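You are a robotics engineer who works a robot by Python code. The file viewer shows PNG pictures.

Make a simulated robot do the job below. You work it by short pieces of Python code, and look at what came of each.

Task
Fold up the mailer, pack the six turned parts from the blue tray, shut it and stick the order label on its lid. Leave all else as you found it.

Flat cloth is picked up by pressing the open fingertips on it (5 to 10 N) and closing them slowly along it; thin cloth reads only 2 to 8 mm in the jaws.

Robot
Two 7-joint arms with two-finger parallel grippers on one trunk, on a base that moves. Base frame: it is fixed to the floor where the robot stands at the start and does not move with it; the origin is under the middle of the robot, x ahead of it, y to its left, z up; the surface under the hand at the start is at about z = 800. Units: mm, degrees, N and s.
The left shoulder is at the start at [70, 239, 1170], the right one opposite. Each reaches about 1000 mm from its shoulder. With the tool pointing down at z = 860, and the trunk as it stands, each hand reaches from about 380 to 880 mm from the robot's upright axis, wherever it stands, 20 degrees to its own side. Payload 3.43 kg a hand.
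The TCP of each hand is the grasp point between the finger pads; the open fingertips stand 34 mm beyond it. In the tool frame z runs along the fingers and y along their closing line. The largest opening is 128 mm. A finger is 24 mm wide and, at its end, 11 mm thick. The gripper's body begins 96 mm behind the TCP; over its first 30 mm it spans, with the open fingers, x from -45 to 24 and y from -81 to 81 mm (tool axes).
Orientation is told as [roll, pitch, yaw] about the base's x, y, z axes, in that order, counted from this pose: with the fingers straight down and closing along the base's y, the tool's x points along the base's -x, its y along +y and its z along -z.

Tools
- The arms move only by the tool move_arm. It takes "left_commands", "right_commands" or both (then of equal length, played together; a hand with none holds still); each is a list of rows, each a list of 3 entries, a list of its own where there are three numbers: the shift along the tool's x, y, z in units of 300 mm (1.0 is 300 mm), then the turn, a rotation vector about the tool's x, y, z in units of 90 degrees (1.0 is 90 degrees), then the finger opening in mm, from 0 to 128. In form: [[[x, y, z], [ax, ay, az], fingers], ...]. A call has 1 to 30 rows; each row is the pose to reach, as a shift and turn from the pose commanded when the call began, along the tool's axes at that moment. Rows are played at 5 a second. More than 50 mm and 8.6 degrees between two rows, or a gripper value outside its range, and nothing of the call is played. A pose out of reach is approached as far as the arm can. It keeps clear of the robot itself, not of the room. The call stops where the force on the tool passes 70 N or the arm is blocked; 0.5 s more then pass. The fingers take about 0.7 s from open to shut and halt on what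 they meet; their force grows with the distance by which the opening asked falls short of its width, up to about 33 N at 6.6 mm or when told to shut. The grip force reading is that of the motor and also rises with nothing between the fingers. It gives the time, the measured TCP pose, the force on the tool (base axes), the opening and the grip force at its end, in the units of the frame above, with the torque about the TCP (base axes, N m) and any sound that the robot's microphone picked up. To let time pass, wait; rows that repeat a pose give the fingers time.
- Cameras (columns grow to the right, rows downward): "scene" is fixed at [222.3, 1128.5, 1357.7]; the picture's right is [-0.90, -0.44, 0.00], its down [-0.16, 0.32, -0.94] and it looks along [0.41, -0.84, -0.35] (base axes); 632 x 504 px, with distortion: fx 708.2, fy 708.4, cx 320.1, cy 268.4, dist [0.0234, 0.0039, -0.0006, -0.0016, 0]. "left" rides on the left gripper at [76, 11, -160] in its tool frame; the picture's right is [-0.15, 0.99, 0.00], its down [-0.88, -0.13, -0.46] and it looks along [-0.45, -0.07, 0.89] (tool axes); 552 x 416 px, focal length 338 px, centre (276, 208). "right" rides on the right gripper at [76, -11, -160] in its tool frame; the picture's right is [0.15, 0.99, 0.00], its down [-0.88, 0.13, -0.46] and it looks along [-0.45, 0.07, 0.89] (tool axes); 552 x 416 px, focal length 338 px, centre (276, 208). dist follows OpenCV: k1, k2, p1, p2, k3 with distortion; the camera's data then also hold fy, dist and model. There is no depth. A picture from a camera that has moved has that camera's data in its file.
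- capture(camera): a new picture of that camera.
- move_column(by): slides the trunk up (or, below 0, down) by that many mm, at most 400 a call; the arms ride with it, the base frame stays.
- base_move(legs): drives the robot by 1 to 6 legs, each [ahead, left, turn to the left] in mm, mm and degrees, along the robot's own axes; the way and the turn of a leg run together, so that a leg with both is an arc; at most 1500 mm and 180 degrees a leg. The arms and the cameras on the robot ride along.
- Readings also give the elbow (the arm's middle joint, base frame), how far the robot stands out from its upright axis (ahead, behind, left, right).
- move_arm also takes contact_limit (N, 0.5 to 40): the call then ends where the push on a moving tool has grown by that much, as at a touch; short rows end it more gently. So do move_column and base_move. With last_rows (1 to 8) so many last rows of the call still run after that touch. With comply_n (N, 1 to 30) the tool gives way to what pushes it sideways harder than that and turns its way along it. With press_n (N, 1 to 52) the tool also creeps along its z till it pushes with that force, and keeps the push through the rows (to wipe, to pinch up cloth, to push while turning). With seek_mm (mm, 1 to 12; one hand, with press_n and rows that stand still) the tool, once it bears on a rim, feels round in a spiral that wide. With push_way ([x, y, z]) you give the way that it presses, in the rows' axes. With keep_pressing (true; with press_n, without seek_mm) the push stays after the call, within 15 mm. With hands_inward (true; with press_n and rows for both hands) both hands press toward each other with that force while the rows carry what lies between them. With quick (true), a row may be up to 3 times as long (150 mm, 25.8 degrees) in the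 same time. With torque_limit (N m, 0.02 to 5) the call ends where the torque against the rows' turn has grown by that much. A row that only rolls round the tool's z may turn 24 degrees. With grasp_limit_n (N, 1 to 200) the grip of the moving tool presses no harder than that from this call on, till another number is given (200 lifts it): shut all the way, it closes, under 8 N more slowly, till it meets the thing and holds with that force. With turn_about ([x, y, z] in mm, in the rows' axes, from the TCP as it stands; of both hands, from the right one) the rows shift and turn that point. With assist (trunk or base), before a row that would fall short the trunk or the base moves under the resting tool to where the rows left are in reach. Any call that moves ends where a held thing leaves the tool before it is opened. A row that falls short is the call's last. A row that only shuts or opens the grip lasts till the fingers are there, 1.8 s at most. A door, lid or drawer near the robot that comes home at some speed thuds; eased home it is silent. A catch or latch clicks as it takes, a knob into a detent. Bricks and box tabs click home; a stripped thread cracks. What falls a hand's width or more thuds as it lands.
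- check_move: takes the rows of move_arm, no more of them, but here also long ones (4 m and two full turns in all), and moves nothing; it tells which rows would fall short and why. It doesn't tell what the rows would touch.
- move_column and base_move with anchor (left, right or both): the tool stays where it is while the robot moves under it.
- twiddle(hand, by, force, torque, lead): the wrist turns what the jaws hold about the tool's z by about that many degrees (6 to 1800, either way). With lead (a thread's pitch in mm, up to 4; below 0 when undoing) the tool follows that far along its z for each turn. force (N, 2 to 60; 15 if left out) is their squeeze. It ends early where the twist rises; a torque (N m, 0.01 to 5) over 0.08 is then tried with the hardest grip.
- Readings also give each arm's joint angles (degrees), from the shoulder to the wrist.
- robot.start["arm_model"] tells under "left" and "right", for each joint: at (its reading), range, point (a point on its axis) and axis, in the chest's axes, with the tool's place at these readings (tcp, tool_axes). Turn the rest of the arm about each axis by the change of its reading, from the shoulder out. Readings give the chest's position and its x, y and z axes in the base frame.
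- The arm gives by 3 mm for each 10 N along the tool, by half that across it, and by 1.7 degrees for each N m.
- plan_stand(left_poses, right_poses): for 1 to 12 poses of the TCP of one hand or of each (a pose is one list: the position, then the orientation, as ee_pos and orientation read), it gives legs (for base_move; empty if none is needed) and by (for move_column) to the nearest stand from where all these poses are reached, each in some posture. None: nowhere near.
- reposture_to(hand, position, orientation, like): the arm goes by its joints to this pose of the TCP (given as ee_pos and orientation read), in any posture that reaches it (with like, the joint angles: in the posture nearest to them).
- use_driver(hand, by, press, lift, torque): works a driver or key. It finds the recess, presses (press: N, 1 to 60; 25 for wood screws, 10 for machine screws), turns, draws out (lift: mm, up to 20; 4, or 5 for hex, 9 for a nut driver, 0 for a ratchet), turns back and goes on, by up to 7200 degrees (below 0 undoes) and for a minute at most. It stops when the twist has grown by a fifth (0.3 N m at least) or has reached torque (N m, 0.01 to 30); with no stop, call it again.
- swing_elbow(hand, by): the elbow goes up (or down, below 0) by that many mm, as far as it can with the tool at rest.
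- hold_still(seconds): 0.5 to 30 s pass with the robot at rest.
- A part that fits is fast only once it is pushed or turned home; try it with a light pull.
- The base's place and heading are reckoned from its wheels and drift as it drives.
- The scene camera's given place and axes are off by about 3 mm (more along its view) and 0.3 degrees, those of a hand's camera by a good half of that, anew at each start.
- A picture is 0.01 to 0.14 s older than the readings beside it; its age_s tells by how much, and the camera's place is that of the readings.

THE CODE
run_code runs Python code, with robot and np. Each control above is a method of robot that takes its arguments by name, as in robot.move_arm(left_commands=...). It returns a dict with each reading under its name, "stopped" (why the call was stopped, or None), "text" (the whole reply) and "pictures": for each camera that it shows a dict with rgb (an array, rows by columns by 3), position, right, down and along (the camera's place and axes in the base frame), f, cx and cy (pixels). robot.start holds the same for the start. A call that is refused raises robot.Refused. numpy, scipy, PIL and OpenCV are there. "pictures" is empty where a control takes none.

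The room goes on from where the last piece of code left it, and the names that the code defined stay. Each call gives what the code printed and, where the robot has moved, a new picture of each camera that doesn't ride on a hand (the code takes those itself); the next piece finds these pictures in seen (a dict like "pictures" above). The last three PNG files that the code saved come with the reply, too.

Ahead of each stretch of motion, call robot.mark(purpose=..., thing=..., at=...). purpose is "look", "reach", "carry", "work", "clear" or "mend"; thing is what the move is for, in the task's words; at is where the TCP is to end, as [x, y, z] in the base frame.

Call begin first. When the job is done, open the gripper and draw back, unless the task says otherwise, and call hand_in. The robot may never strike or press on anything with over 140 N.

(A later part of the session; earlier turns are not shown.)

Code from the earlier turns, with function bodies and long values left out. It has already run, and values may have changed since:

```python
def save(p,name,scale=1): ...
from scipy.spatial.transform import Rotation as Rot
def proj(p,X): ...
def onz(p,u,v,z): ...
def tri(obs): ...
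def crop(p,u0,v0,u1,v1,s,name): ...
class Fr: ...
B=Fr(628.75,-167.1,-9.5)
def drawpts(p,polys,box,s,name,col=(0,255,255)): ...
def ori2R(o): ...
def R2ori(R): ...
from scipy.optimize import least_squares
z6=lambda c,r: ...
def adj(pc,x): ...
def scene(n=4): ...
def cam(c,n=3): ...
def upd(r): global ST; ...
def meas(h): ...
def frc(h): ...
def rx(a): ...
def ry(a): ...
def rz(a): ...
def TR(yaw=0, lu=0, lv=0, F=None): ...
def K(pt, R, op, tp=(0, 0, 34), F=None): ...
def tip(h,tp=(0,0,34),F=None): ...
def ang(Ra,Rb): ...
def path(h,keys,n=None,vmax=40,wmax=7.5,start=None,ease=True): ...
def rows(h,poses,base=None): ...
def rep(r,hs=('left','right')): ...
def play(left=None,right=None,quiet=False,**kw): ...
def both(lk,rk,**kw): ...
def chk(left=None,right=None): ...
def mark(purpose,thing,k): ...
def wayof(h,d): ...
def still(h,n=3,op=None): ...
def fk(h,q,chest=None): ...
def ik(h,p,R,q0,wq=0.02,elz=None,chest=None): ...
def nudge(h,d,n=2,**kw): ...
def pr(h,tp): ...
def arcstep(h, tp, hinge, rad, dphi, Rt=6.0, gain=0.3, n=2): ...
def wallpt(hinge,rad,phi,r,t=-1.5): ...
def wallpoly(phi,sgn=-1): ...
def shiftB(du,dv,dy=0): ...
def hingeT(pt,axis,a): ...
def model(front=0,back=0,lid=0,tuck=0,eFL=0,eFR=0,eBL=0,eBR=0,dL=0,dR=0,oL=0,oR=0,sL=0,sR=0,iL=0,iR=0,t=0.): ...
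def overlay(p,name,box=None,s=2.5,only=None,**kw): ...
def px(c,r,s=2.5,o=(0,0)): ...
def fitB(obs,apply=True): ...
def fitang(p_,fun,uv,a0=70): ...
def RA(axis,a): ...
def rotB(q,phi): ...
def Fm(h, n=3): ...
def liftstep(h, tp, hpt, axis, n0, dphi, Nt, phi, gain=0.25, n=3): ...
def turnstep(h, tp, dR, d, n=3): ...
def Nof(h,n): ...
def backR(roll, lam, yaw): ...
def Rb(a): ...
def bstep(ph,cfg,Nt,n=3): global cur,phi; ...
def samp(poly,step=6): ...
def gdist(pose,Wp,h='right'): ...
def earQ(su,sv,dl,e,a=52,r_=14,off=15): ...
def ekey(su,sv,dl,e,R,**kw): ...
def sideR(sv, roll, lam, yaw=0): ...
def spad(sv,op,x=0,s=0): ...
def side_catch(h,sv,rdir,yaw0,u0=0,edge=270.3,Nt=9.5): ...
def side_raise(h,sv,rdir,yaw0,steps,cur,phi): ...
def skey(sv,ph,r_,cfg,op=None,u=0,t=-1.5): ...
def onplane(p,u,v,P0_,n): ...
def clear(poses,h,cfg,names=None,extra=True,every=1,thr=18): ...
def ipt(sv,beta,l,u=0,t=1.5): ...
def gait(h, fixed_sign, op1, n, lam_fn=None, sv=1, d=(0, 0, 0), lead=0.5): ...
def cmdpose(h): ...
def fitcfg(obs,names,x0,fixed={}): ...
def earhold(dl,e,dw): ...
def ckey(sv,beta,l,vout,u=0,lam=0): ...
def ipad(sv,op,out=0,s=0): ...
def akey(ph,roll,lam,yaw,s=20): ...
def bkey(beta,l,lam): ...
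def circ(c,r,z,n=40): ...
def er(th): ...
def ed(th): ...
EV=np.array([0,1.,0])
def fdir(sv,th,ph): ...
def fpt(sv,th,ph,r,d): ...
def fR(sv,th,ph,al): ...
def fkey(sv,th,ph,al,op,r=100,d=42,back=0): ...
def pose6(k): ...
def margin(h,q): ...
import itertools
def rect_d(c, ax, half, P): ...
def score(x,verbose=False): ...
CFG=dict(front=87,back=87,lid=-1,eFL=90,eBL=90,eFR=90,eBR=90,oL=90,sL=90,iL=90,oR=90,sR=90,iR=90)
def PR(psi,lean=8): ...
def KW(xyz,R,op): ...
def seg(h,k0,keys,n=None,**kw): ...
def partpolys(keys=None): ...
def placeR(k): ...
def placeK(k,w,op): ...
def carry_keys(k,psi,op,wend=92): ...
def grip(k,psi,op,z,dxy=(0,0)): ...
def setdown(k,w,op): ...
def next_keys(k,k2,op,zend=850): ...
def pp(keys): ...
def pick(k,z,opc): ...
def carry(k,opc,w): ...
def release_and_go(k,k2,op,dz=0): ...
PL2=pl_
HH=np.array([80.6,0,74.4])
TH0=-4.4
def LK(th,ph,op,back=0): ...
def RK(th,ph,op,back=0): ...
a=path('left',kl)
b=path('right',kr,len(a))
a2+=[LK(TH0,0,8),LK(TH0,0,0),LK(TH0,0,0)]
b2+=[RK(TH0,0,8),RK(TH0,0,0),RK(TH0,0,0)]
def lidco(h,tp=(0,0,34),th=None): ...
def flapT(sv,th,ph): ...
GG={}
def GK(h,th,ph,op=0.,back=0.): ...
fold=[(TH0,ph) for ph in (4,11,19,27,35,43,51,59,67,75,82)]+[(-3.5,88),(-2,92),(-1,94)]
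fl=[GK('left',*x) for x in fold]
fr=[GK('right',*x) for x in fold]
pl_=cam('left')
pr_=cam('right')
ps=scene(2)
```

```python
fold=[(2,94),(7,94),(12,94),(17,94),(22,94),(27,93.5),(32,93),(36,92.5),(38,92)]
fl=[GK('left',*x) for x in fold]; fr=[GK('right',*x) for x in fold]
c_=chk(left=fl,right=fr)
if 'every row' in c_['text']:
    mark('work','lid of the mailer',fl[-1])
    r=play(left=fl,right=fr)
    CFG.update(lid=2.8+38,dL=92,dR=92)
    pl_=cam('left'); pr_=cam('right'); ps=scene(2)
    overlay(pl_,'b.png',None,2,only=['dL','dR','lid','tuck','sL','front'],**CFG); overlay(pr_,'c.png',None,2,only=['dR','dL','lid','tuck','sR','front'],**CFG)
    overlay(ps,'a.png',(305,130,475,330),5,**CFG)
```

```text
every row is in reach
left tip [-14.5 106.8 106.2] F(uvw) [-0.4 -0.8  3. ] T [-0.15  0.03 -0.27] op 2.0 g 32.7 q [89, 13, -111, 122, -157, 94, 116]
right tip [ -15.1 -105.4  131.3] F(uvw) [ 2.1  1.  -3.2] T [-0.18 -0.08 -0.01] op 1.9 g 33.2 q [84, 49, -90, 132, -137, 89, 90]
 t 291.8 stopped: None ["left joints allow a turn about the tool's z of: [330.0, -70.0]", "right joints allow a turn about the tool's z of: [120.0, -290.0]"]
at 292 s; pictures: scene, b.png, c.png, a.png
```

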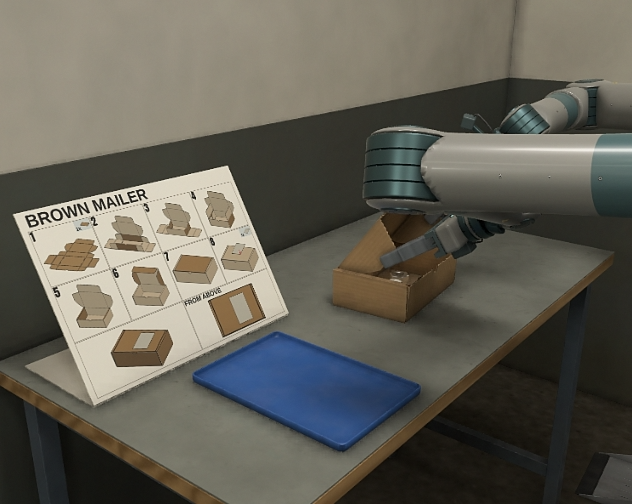

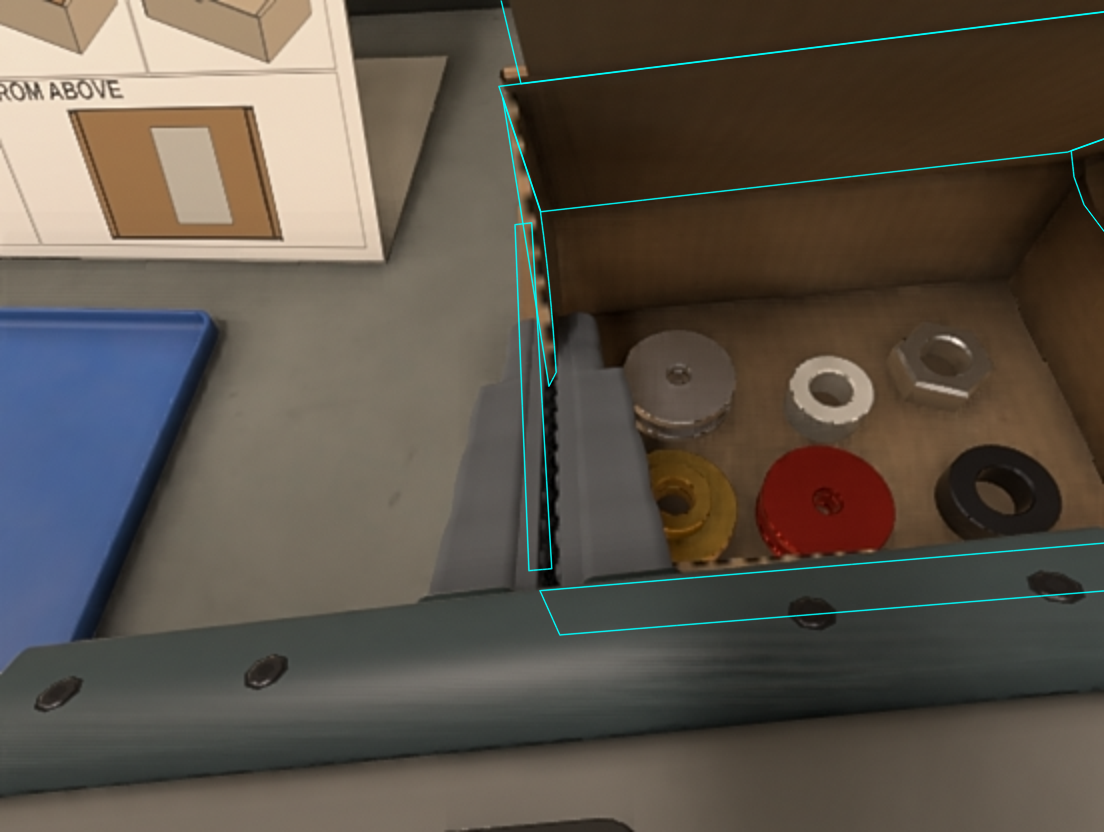

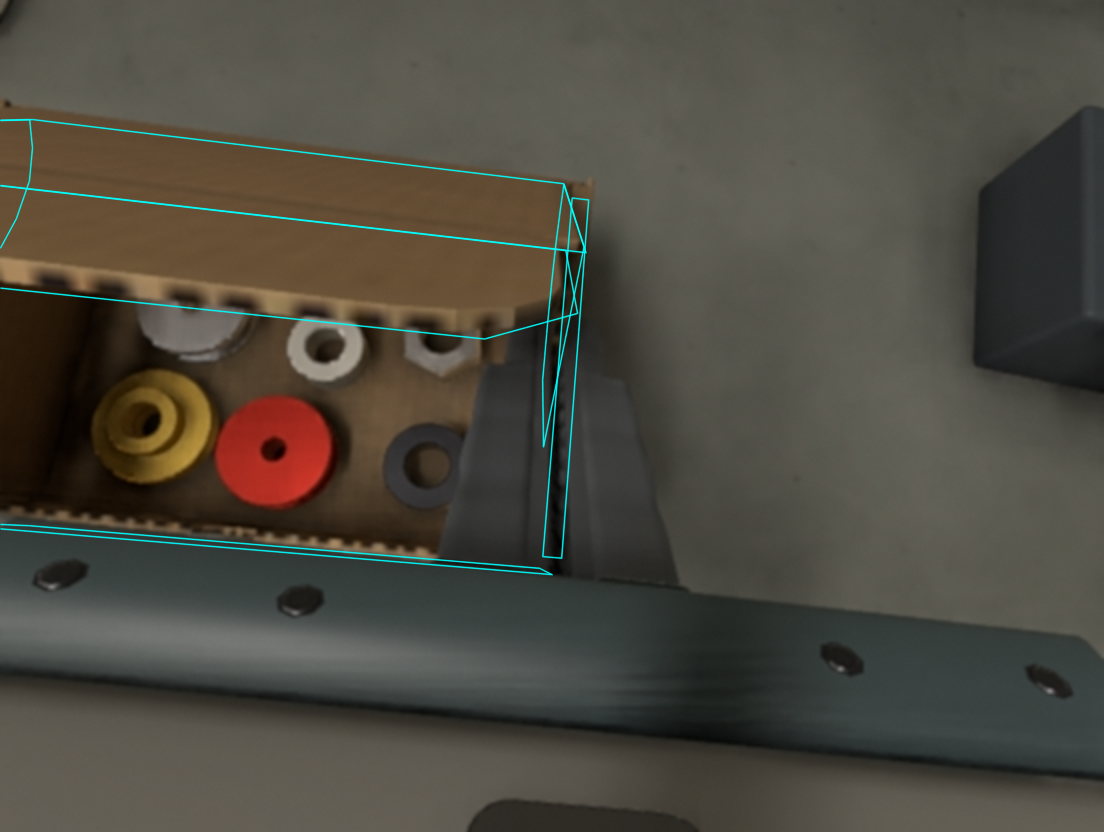

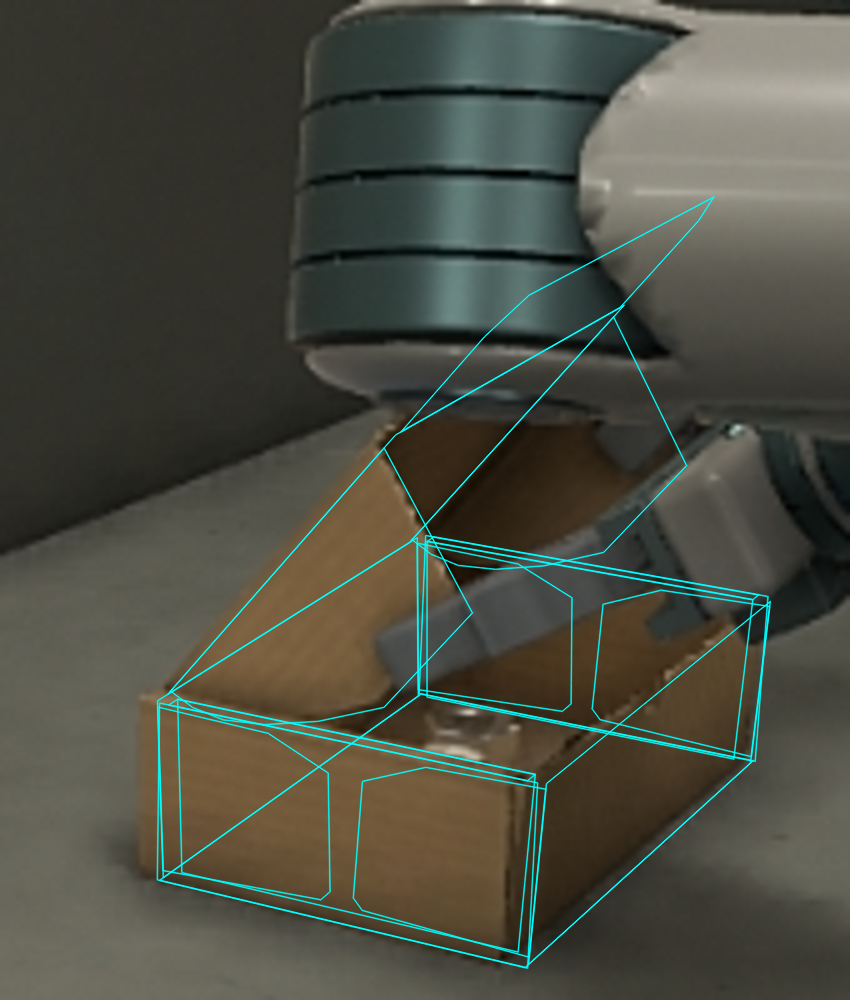

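```python
ps=scene(6); crop(ps,320,205,470,330,7.5,'a.png'); save(pl_,'b.png',2.2); save(pr_,'c.png',2.2)
```

```text
at 292 s; pictures: a.png, b.png, c.png
```

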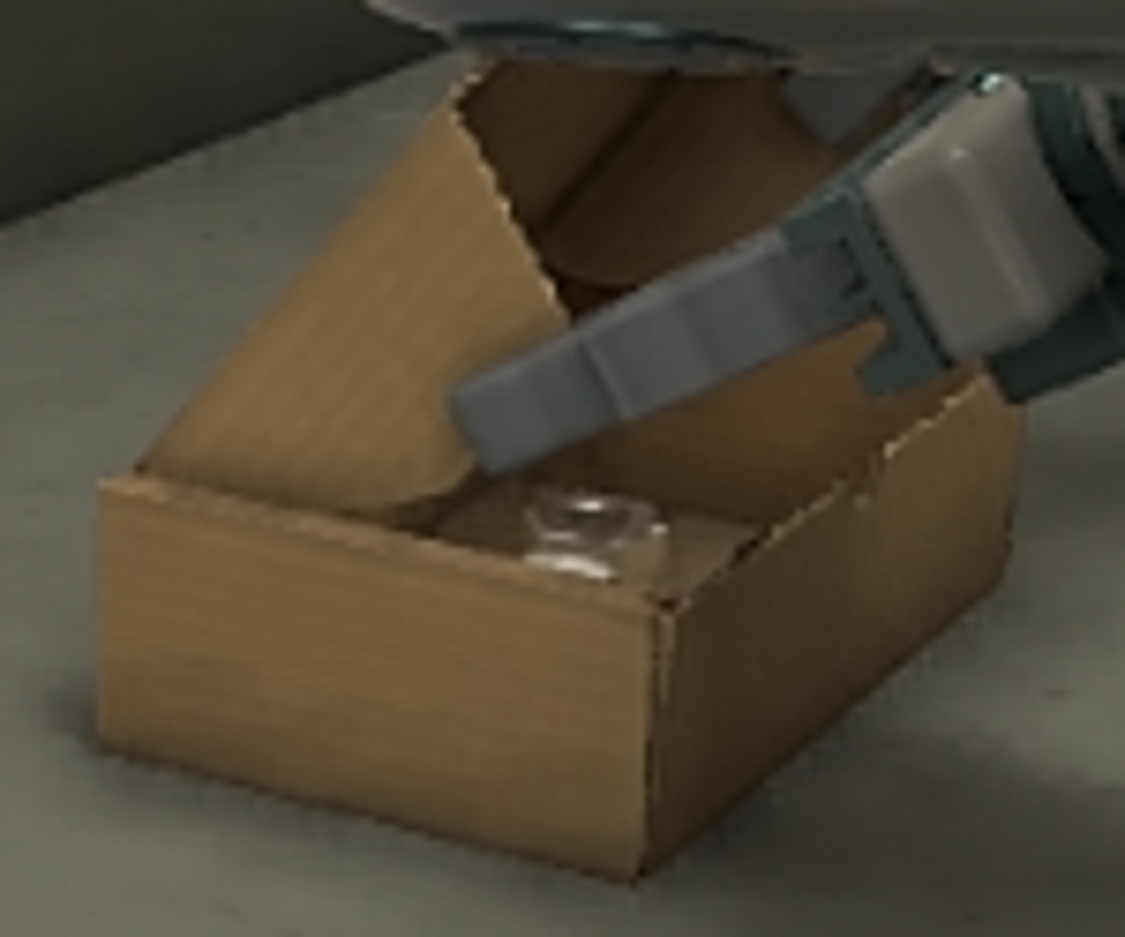

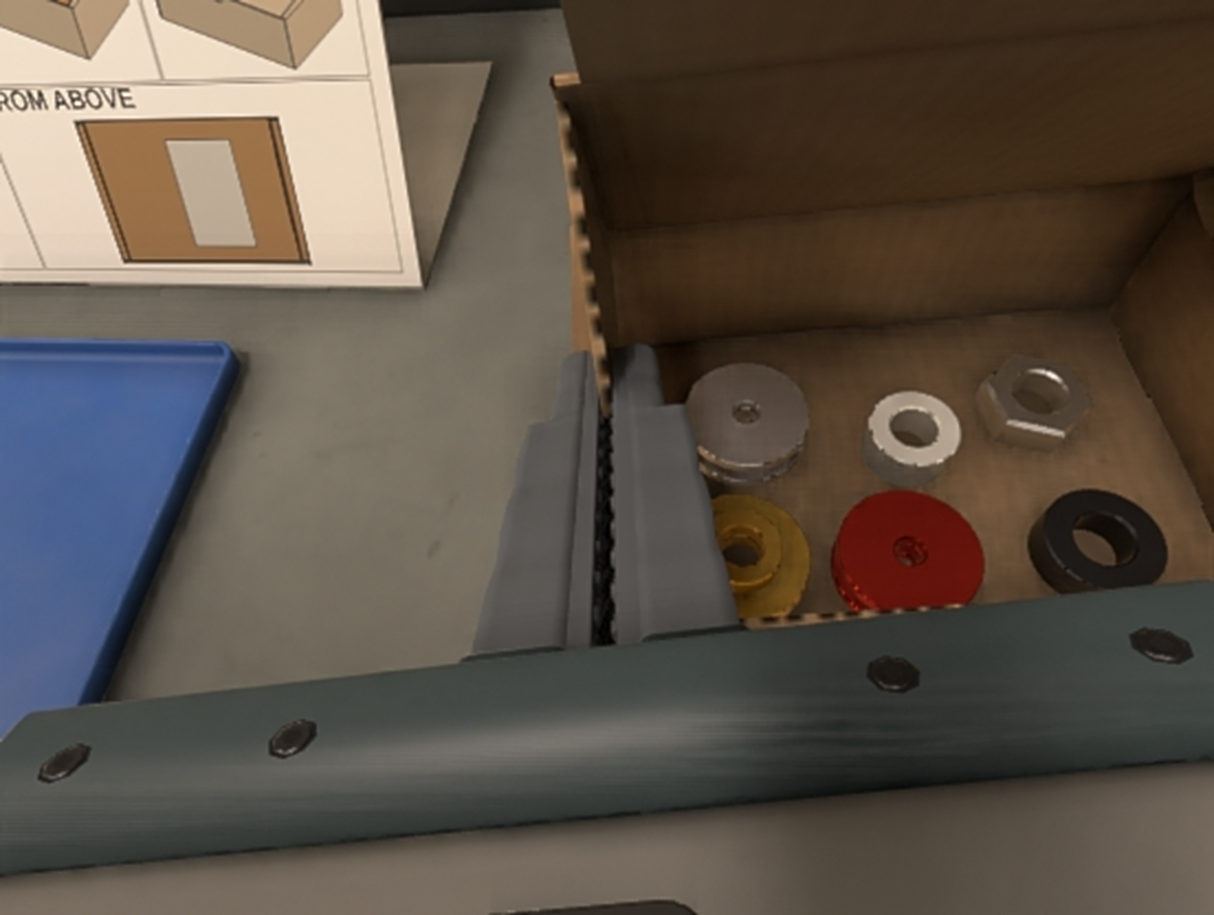

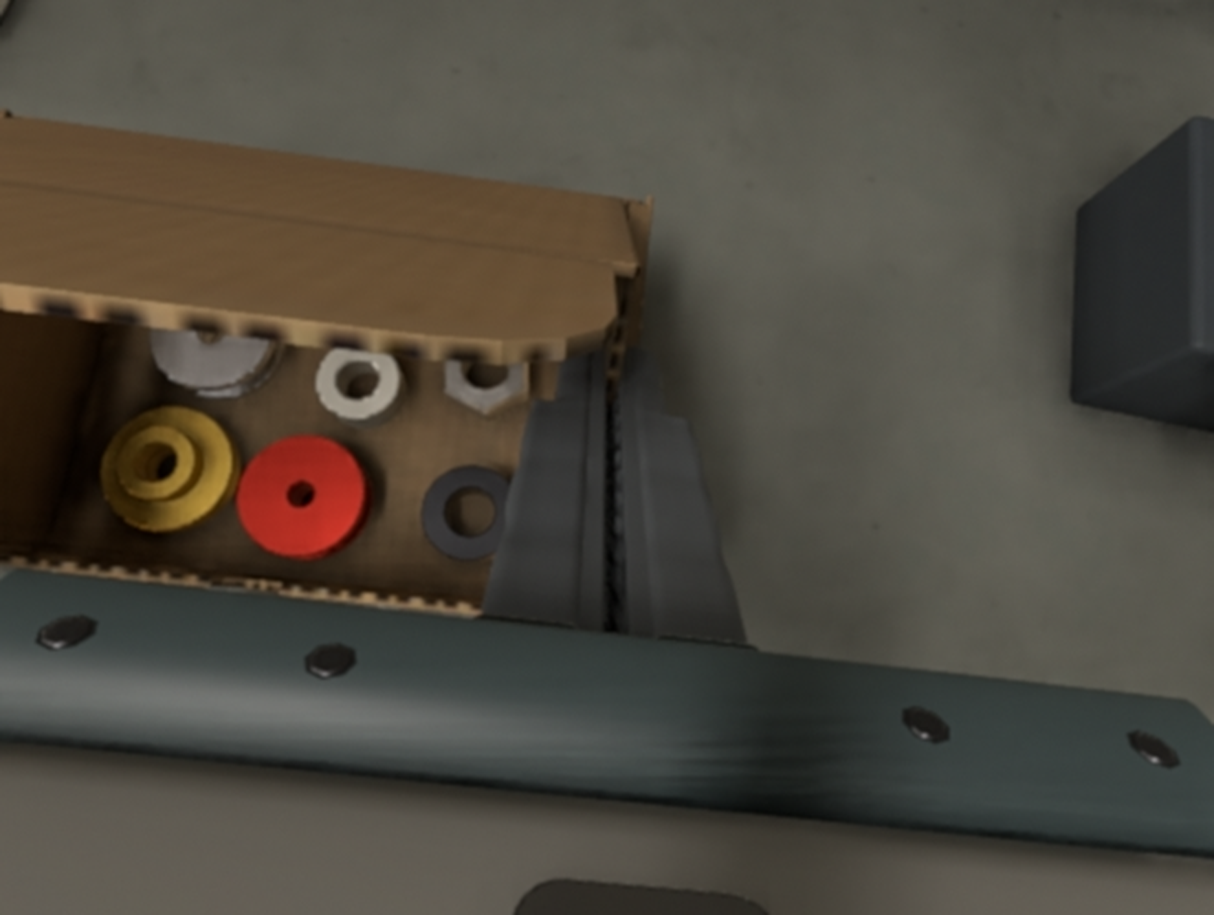

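```python
TOPW={'red':19.8,'grey':19.8,'brass':19.4,'nut':17.3,'black':16,'white':19.8}
PB={k:B.L(onz(PL2,*px(*c,2.4),800+TOPW[k])) for k,c in dict(black=(483,254),red=(669,247),brass=(831,257),white=(638,376),nut=(511,404)).items()}
print({k:v.round(1).tolist() for k,v in PB.items()})
Bold=Fr(B.o[0],B.o[1],B.yaw); HW=B.W(HH)
so=(320,205)
obS=[(ps,q_,px(*c,7.5,so)) for q_,c in [((78,120,1),(100,752)),((-78,120,1),(632,884)),((78,120,74.8),(98,483)),((-78,120,74.8),(650,612))]]
obL=[(pl_,PB[k],px(*c,2.2)) for k,c in dict(red=(910,551),white=(913,427),nut=(1040,389),black=(1105,540)).items()]+[(pl_,(75.6,-110.8,2.8),px(1113,308,2.2))]
obR=[(pr_,PB[k],px(*c,2.2)) for k,c in dict(red=(300,493),white=(358,381),brass=(158,459),black=(470,514)).items()]+[(pr_,(78,-120,74.8),px(652,198,2.2))]
fitB(obS,False); fitB(obL,False); fitB(obR,False); fitB(obL+obR+obS)
print('old hinge in new frame',B.L(HW).round(1))
for nm,p_,c,z in [('front top',pl_,(760,624),874),('front top',pl_,(950,608),874),('front top',pr_,(20,564),874),('front top',pr_,(470,611),874),('hingeR',pr_,(625,200),875.5),('hingeL',pr_,(15,118),875.5),('hinge in',pl_,(900,207),873.5)]:
    print(nm,B.L(onz(p_,*px(*c,2.2),z)).round(1))
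X,e=tri([(pl_,*px(553,82,2.2)),(ps,*px(470,80,7.5,so))]); print('lid corner L',B.L(X).round(1),e)
```

```text
{'black': [-37.8, -62.0, 16.0], 'red': [-38.8, 6.5, 19.8], 'brass': [-32.5, 66.0, 19.4], 'white': [12.5, -7.5, 19.8], 'nut': [24.0, -60.3, 17.3]}
shift [ 3.9 -0.   0. ] dyaw -2.54 res [-0.5, -0.6, 0.5, 0.7, 0.1, -0.1, -0.1, -0.2]
shift [ 1.  -2.3  0. ] dyaw -1.55 res [0.2, -1.0, 1.3, -0.6, 1.3, 2.6, -0.9, -0.9, -1.9, 0.9]
shift [4.3 1.9 0. ] dyaw -0.72 res [1.0, -0.3, 0.1, -1.3, -0.8, 1.2, 0.7, -2.2, -1.0, 2.7]
shift [ 2.8 -0.5  0. ] dyaw -1.7 res [-2.8, -2.9, -1.3, -2.1, -1.3, 1.2, -4.2, -2.6, -4.2, -0.1, 2.6, 1.3, 2.7, 0.6, 1.2, 1.7, 2.2, 0.7, 3.0, 6.9, 0.6, -0.1, 2.3, 0.7, 1.2, 0.3, 1.8, -0.2]
B [ 652.7 -129.1  800. ] -6.56
old hinge in new frame [77.7  2.8 74.4]
front top [-82.   67.7  74. ]
front top [-80.5  16.8  74. ]
front top [-79.3  71.9  74. ]
front top [-77.9 -71.5  74. ]
hingeR [  81.1 -106.6   75.5]
hingeL [ 77.8 117.7  75.5]
hinge in [73.8 -4.5 73.5]
lid corner L [-14.6 106.6 193.2] [array([-0.2, -1.5]), array([0.2, 0.3])]
at 292 s; pictures: none, as the robot has not moved
```

```python
def fit6(obs):
    def T(x,q): return B.W(Rot.from_rotvec(np.radians(x[3:])).apply(q)+x[:3])
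    s=least_squares(lambda x: np.concatenate([proj(p_,T(x,np.array(q_,float)))-uv for p_,q_,uv in obs]),np.zeros(6))
    print('shift',s.x[:3].round(1),'rot',s.x[3:].round(2),'res',s.fun.round(1).tolist())
    print('corner heights',[round(float(T(s.x,np.array([a_,b_,0.]))[2]-800),1) for a_,b_ in ((-78,120),(78,120),(78,-120),(-78,-120))])
    return s.x
x6=fit6(obL+obR+obS); fit6(obL+obS); fit6(obR+obS)
```

```text
shift [-1.7  0.   3. ] rot [-1.94  1.27 -0.45] res [-2.7, -3.3, -0.8, -2.7, 0.9, -0.1, -1.0, -3.6, -0.3, -1.8, -0.1, 1.8, 1.0, 0.8, -0.9, 2.1, 0.3, 1.5, 1.5, 4.1, 1.1, 1.1, 2.5, 0.6, 0.3, 1.9, 0.6, -0.0]
corner heights [0.7, -2.8, 5.4, 8.8]
shift [-1.9 -0.7  1.7] rot [-0.95  0.47 -0.85] res [-2.0, -1.9, 0.4, -1.4, 1.7, 2.0, -1.3, -1.0, 0.5, 0.5, 1.1, -0.0, 2.2, 0.7, 1.2, 0.6, 1.2, -0.1]
corner heights [0.3, -0.9, 3.0, 4.3]
shift [0.2 0.2 4.7] rot [-2.44  0.1  -0.45] res [-0.4, -0.1, 0.4, -1.5, -1.1, 0.2, 0.0, -0.5, 1.2, 0.6, 0.2, -0.1, 1.5, 0.9, -0.1, 0.9, 0.2, 0.5]
corner heights [-0.3, -0.5, 9.7, 9.9]
at 292 s; pictures: none, as the robot has not moved
```

```python
HH=np.array([77.3,0,74.4]); TH=38.
def TPt(th,ta,l,v=0,t=1.5): g=th+ta; return HH+149.5*er(th)+l*er(g)-t*ed(g)+v*EV
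def SR(lam): return TR(-90,-lam,0)
VT=5
def tkey(th,ta,l,lam,op,out=0): return K(TPt(th,ta,l,VT),SR(lam),op,(0,-(op/2+out),34))
def opfor(th,ta,l,lam):
    F=TPt(th,ta,l); dv=np.array([np.cos(np.radians(lam)),0,np.sin(np.radians(lam))]); n=-ed(th)
    return (1.5-(F-HH)@n)/(dv@n)
def handpts(pose,h):
    p,R,op=pose; cy=11 if h=='left' else -11; P=[]
    for lo,hi in [((-12,-op/2-20,-96),(12,op/2+20,34)),((-45,-81,-165),(32,81,-96)),((-50,-50,-290),(50,50,-160)),((55,cy-22,-195),(100,cy+22,-150))]:
        P+=list(itertools.product(*[np.linspace(a_,b_,6) for a_,b_ in zip(lo,hi)]))
    return p+np.array(P)@R.T
def handgap(pr_list,pl_list):
    out=[]
    for a_,b_ in zip(pr_list,pl_list): d=gdist(a_,handpts(b_,'left'),'right'); k=min(d,key=d.get); out.append((round(float(d[k])),k))
    return min(out)
CFG.update(back=89.8,lid=38.2,dL=90,dR=90,tuck=0)
p,R=meas('right'); k0=(p+[0,0,-4.5],R,0.); k0o=(k0[0],R,18.)
kr=[(k0[0]-R[:,2]*48,R,20.),K((-52,-160,200),TR(-162,-28,0),28),K((-8,-168,238),TR(-116,-8,0),45),K((4,-95,249),TR(-93,0,0),62),K((3,VT,247),SR(0),62)]
b=[k0,k0o,k0o]+path('right',kr,start=k0o,vmax=36)
ph1=[tkey(TH,ta,l,0,62,o_) for ta,l,o_ in [(0,55,9.5),(10,55,9.5),(20,55,9.7),(30,55,10),(40,55,10.5),(52,55,11),(62,44,0),(71,44,0),(80,44,0)]]
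print(len(b)); chk(right=b+ph1[::2])
clear(b[3:],'right',CFG,names=['lid','dR','tuck','sR','front'],thr=25)
Lnow=(*meas('left'),2.)
print('hands',handgap(b+ph1,[Lnow]*40))
for k in ph1: print(B.L(k[0]+k[1]@np.array([0,0,34])).round(1))
for ta in (60,70,80,85,90):
    c2=dict(CFG); c2['tuck']=ta; clear([Lnow],'left',c2,names=['tuck'],extra=False,thr=40)
print([round(opfor(*x),1) for x in [(38,80,44,0),(45,90,44,7),(54,99,44,14),(62,104,44,20),(70,102,44,20)]])
```

```text
21
every row is in reach
{'dR-fp': (6.7, 0), 'dR-fm': (11.9, 0), 'tuck-fm': (14.7, 17)}
hands (35, 'fm')
[ -6.9   5.  236.5]
[-14.1   5.  230.1]
[-19.9   5.  222.6]
[-24.2   5.  214.2]
[-26.7   5.  205.1]
[-27.7   5.  193.7]
[-27.3   5.  186. ]
[-25.8   5.  179.3]
[-23.3   5.  172.9]
{'tuck-fp': (19.0, 0), 'tuck-fm': (25.6, 0), 'tuck-body': (35.4, 0)}
{'tuck-fp': (10.7, 0), 'tuck-fm': (19.9, 0)}
{'tuck-fp': (4.0, 0), 'tuck-fm': (15.7, 0)}
{'tuck-fp': (1.4, 0), 'tuck-fm': (14.4, 0)}
{'tuck-fp': (-0.6, 0), 'tuck-fm': (13.5, 0)}
[np.float64(56.6), np.float64(57.7), np.float64(59.0), np.float64(60.0), np.float64(69.8)]
at 292 s; pictures: scene
```

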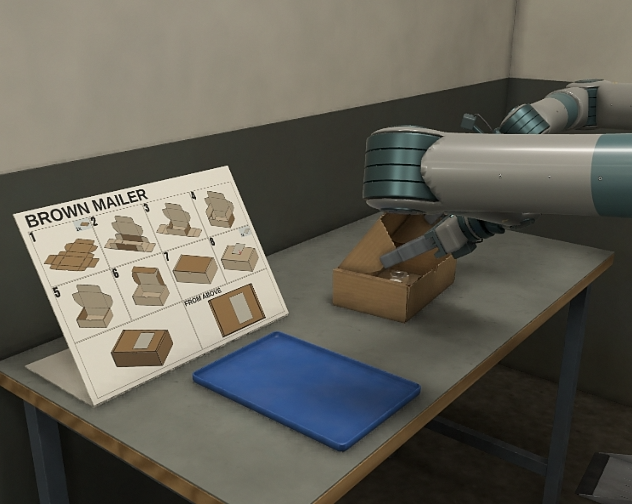

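```python
mark('reach','tuck flap of the lid',b[-1])
r=play(right=b); rep(r,['left'])
pl_=cam('left'); pr_=cam('right'); ps=scene(4)
overlay(pl_,'b.png',None,2,only=['dL','dR','lid','tuck','sL','front','base'],**CFG); overlay(pr_,'c.png',None,2,only=['dR','dL','lid','tuck','sR','sL','front'],**CFG)
overlay(ps,'a.png',(320,205,470,330),7,**CFG)
```

```text
right tip [  1.4   5.7 243.4] F(uvw) [-0.5  0.1 -0.1] T [ 0.02 -0.01 -0.02] op 61.9 g 0.0 q [101, 26, -86, 86, -81, 100, -22]
 t 296.7 stopped: None ["right joints allow a turn about the tool's z of: [200.0, -150.0]"]
left tip [-20.8 107.  106. ] F(uvw) [-0.1 -1.2  3.1] T [-0.14 -0.1  -0.31] op 2.0 g 32.9 q [90, 13, -111, 122, -156, 94, 115]
 t 296.7 stopped: None ["right joints allow a turn about the tool's z of: [200.0, -150.0]"]
at 297 s; pictures: scene, b.png, c.png, a.png
```

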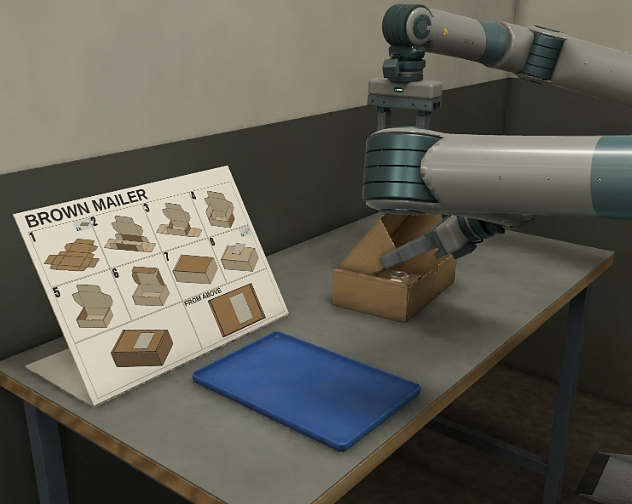

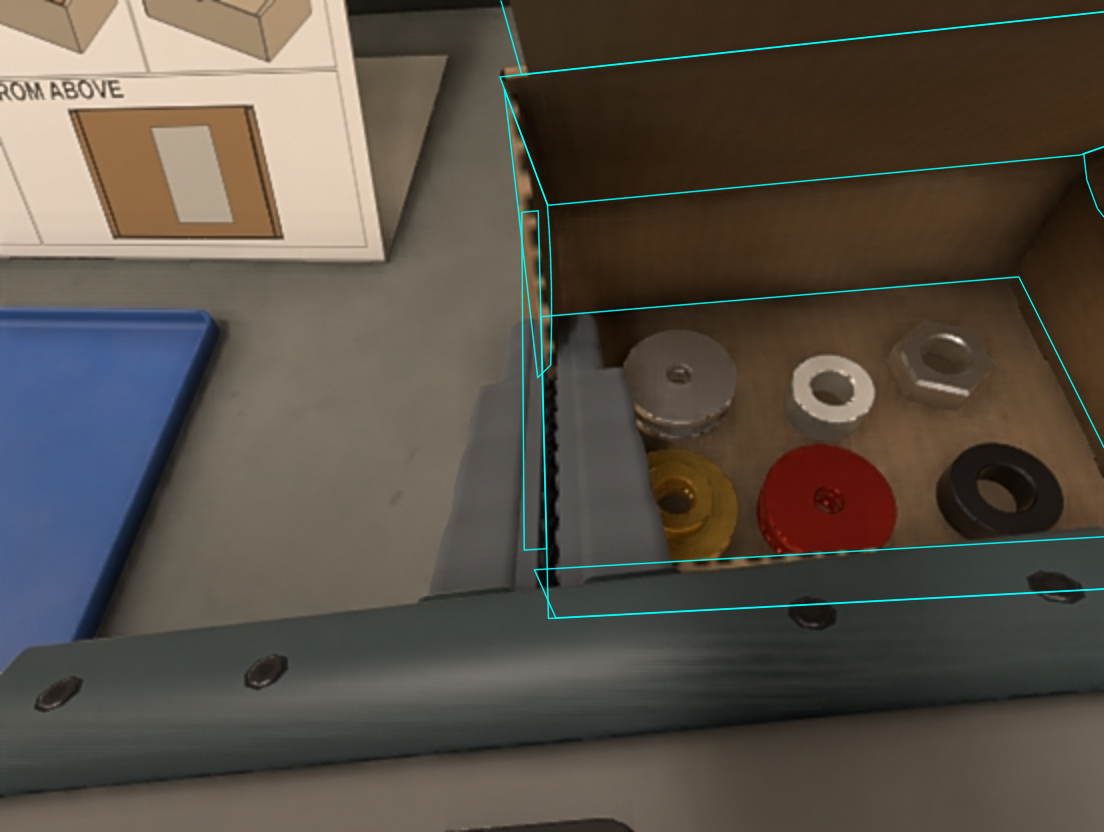

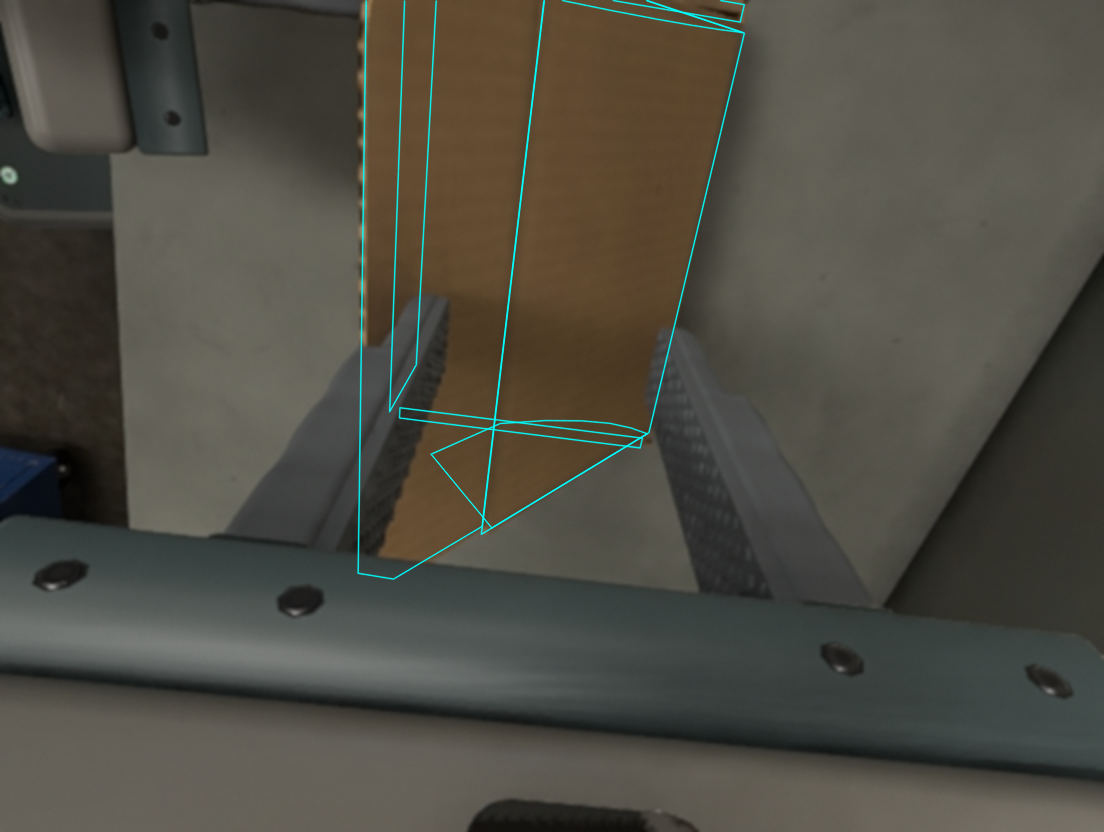

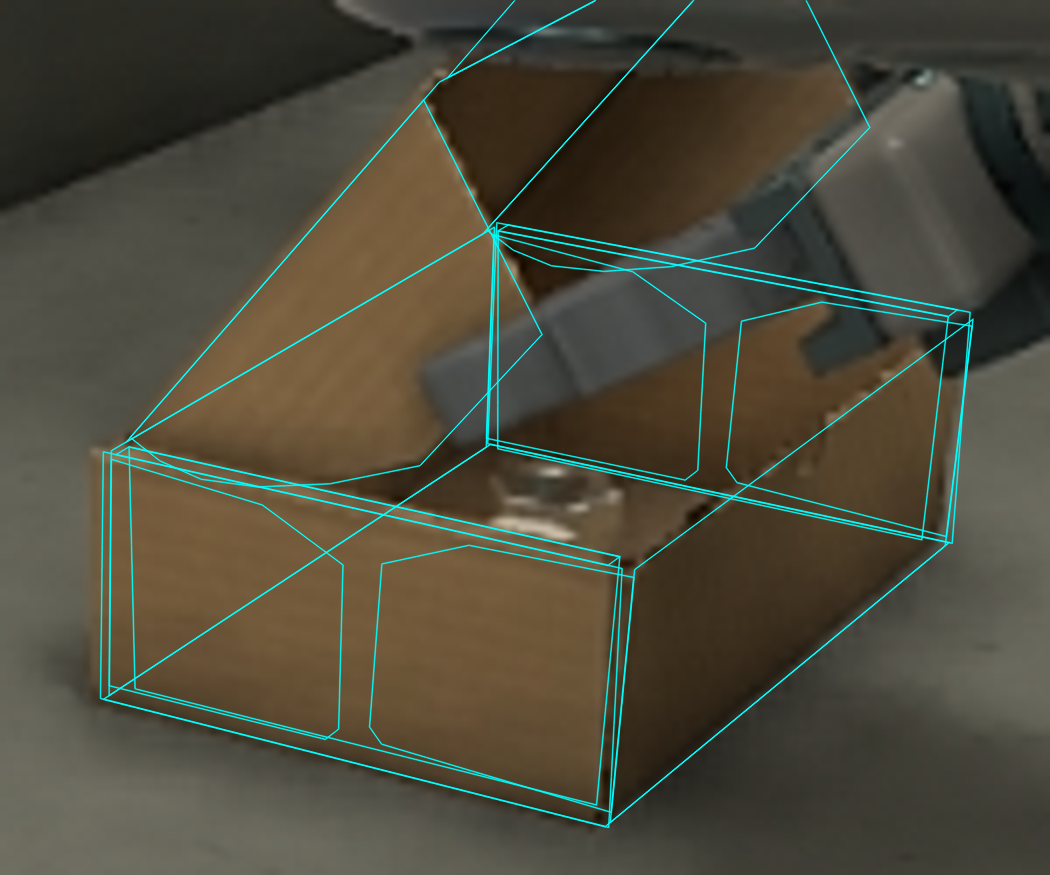

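```python
ph1=[tkey(TH,ta,l,0,op,o_) for ta,l,op,o_ in [(0,55,62,9.5),(10,55,62,9.5),(20,55,62,9.7),(30,55,62,10),(41,55,62,10.5),(52,55,62,11),(62,44,62,0),(71,44,61,0),(78,44,59,0),(82,44,58,0)]]
mark('work','tuck flap of the lid',ph1[-1])
r=play(right=ph1); rep(r,['left'])
print(tip('right',(0,-29,34)),TPt(TH,82,44))
CFG.update(tuck=80)
pl_=cam('left'); pr_=cam('right'); ps=scene(4)
overlay(pl_,'b.png',None,2,only=['dL','dR','lid','tuck','sL','front','base'],**CFG); overlay(pr_,'c.png',None,2,only=['dR','dL','lid','tuck','sR','sL','front'],**CFG)
overlay(ps,'a.png',(320,205,470,330),7,**CFG)
```

```text
right tip [-23.2   5.9 173.8] F(uvw) [-2.4 -2.   4.2] T [-0.01  0.21  0.02] op 58.4 g 0.6 q [96, 28, -87, 94, -85, 95, -18]
 t 299.4 stopped: None ["right joints allow a turn about the tool's z of: [190.0, -150.0]"]
left tip [-21.4 106.4 107.7] F(uvw) [ 0.1  0.3 -0.8] T [-0.08 -0.16 -0.09] op 2.0 g 33.5 q [90, 13, -111, 122, -156, 94, 115]
 t 299.4 stopped: None ["right joints allow a turn about the tool's z of: [190.0, -150.0]"]
[-52.24161911   5.80274445 173.90143603] [-53.59650833   0.         171.50664577]
at 299 s; pictures: scene, b.png, c.png, a.png
```

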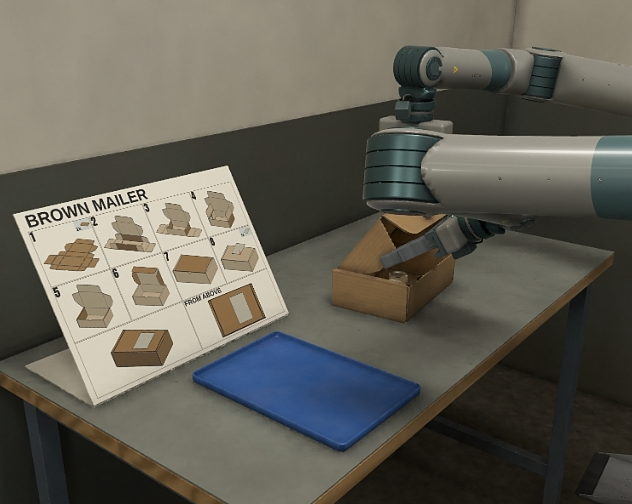

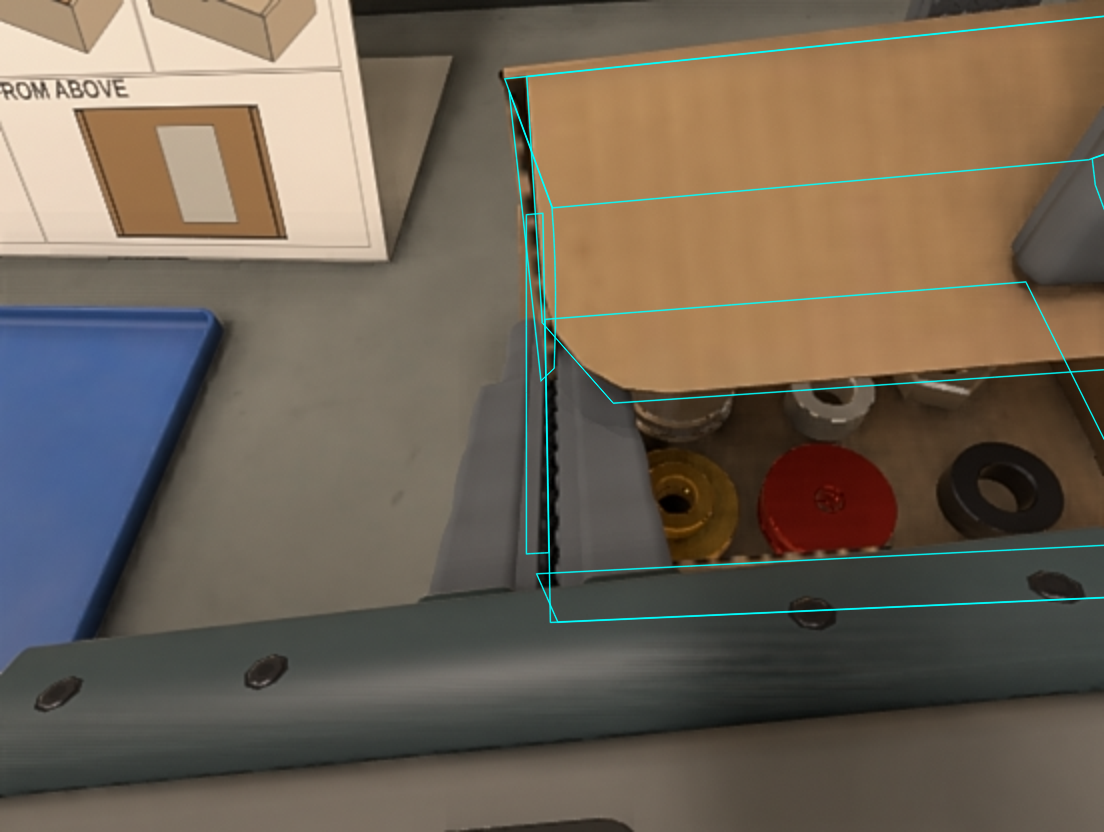

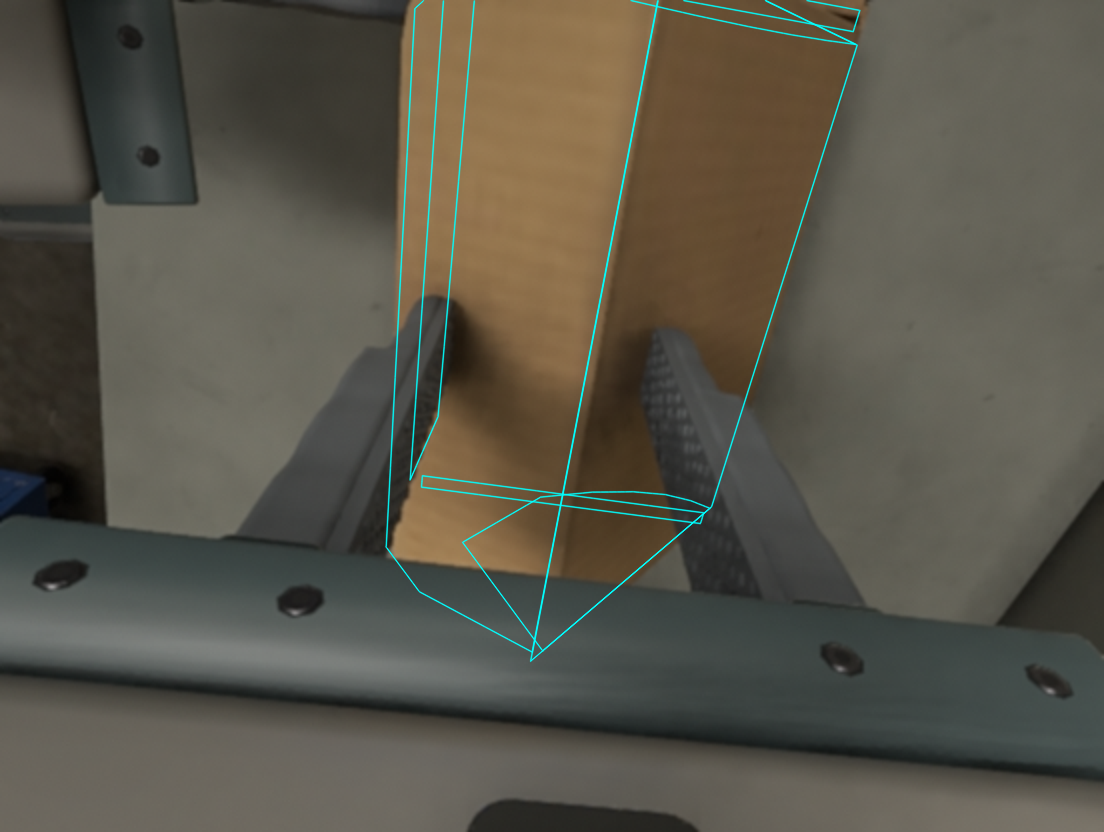

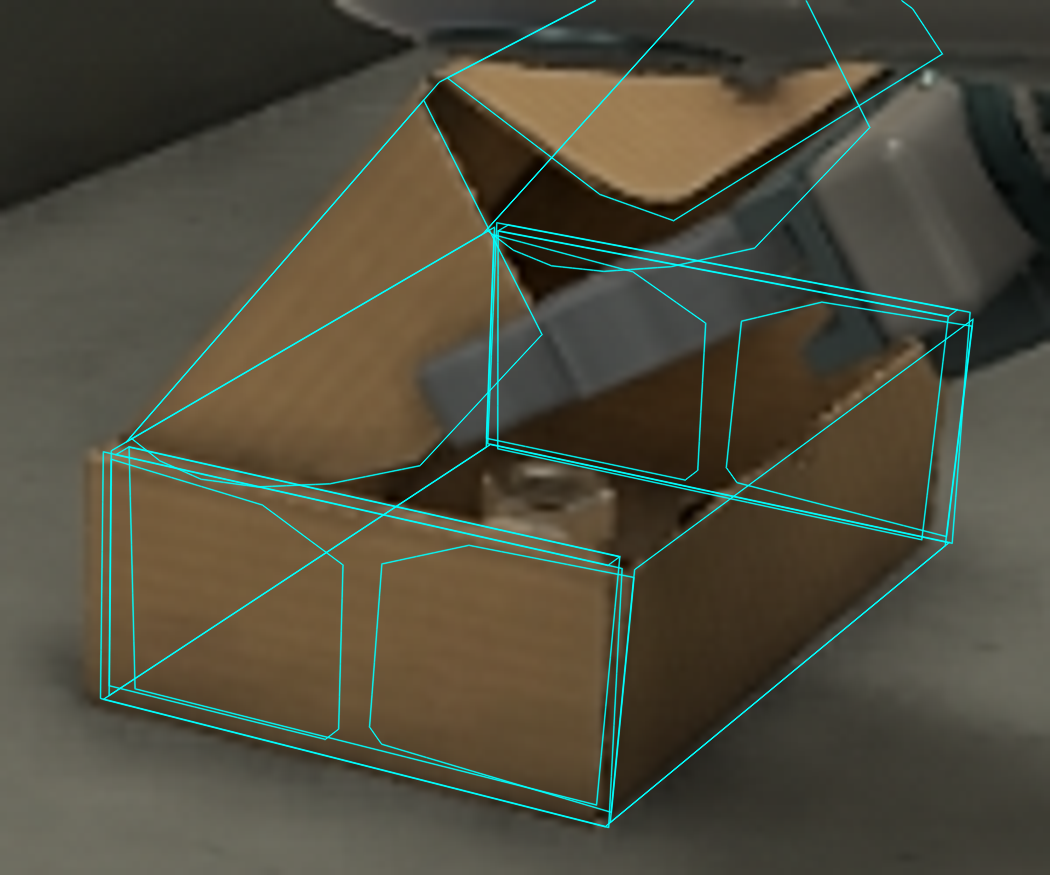

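```python
p,R=meas('left'); k0=(p,R,14.)
k1=(p-R[:,2]*50+[0,0,-2],R,16.)
R2=RA((0,0,1),-18)@RA((0,1,0),10)@R
kl=[k1,K((-72,160,138),RA((0,0,1),-7)@RA((0,1,0),4)@R,16),K((-72,205,145),R2,16)]
a=[k0,k0]+path('left',kl,start=k0,vmax=25)
c_=chk(left=a); CFG.update(tuck=77)
clear(a[1:],'left',CFG,names=['lid','dL','tuck','sL','front'],thr=20)
print(handgap([(*meas('right'),58.)]*len(a),a))
if 'every row' in c_['text']:
    mark('clear','left dust flap',a[-1])
    r=play(left=a); rep(r,['right'])
    pl_=cam('left'); pr_=cam('right'); ps=scene(4)
    overlay(pl_,'b.png',None,2,only=['dL','dR','lid','tuck','sL','front','oL'],**CFG); overlay(pr_,'c.png',None,2,only=['dR','dL','lid','tuck','sR','sL','front'],**CFG)
    overlay(ps,'a.png',(320,205,470,330),7,**CFG)
```

```text
every row is in reach
{'dL-fm': (4.3, 1), 'tuck-fp': (4.8, 0), 'dL-fp': (7.9, 0)}
(38, 'fm')
left tip [-72.6 207.7 142.6] F(uvw) [-0.2 -0.2  0.3] T [ 0.   -0.01  0.02] op 16.0 g 0.0 q [103, 38, -116, 136, -147, 66, 97]
 t 302.3 stopped: None ["left joints allow a turn about the tool's z of: [300.0, -160.0]"]
right tip [-24.7   5.9 173.3] F(uvw) [-2.4 -0.6  3.1] T [-0.09  0.18  0.07] op 58.6 g 1.7 q [96, 28, -88, 94, -84, 95, -18]
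 t 302.3 stopped: None ["left joints allow a turn about the tool's z of: [300.0, -160.0]"]
at 302 s; pictures: scene, b.png, c.png, a.png
```

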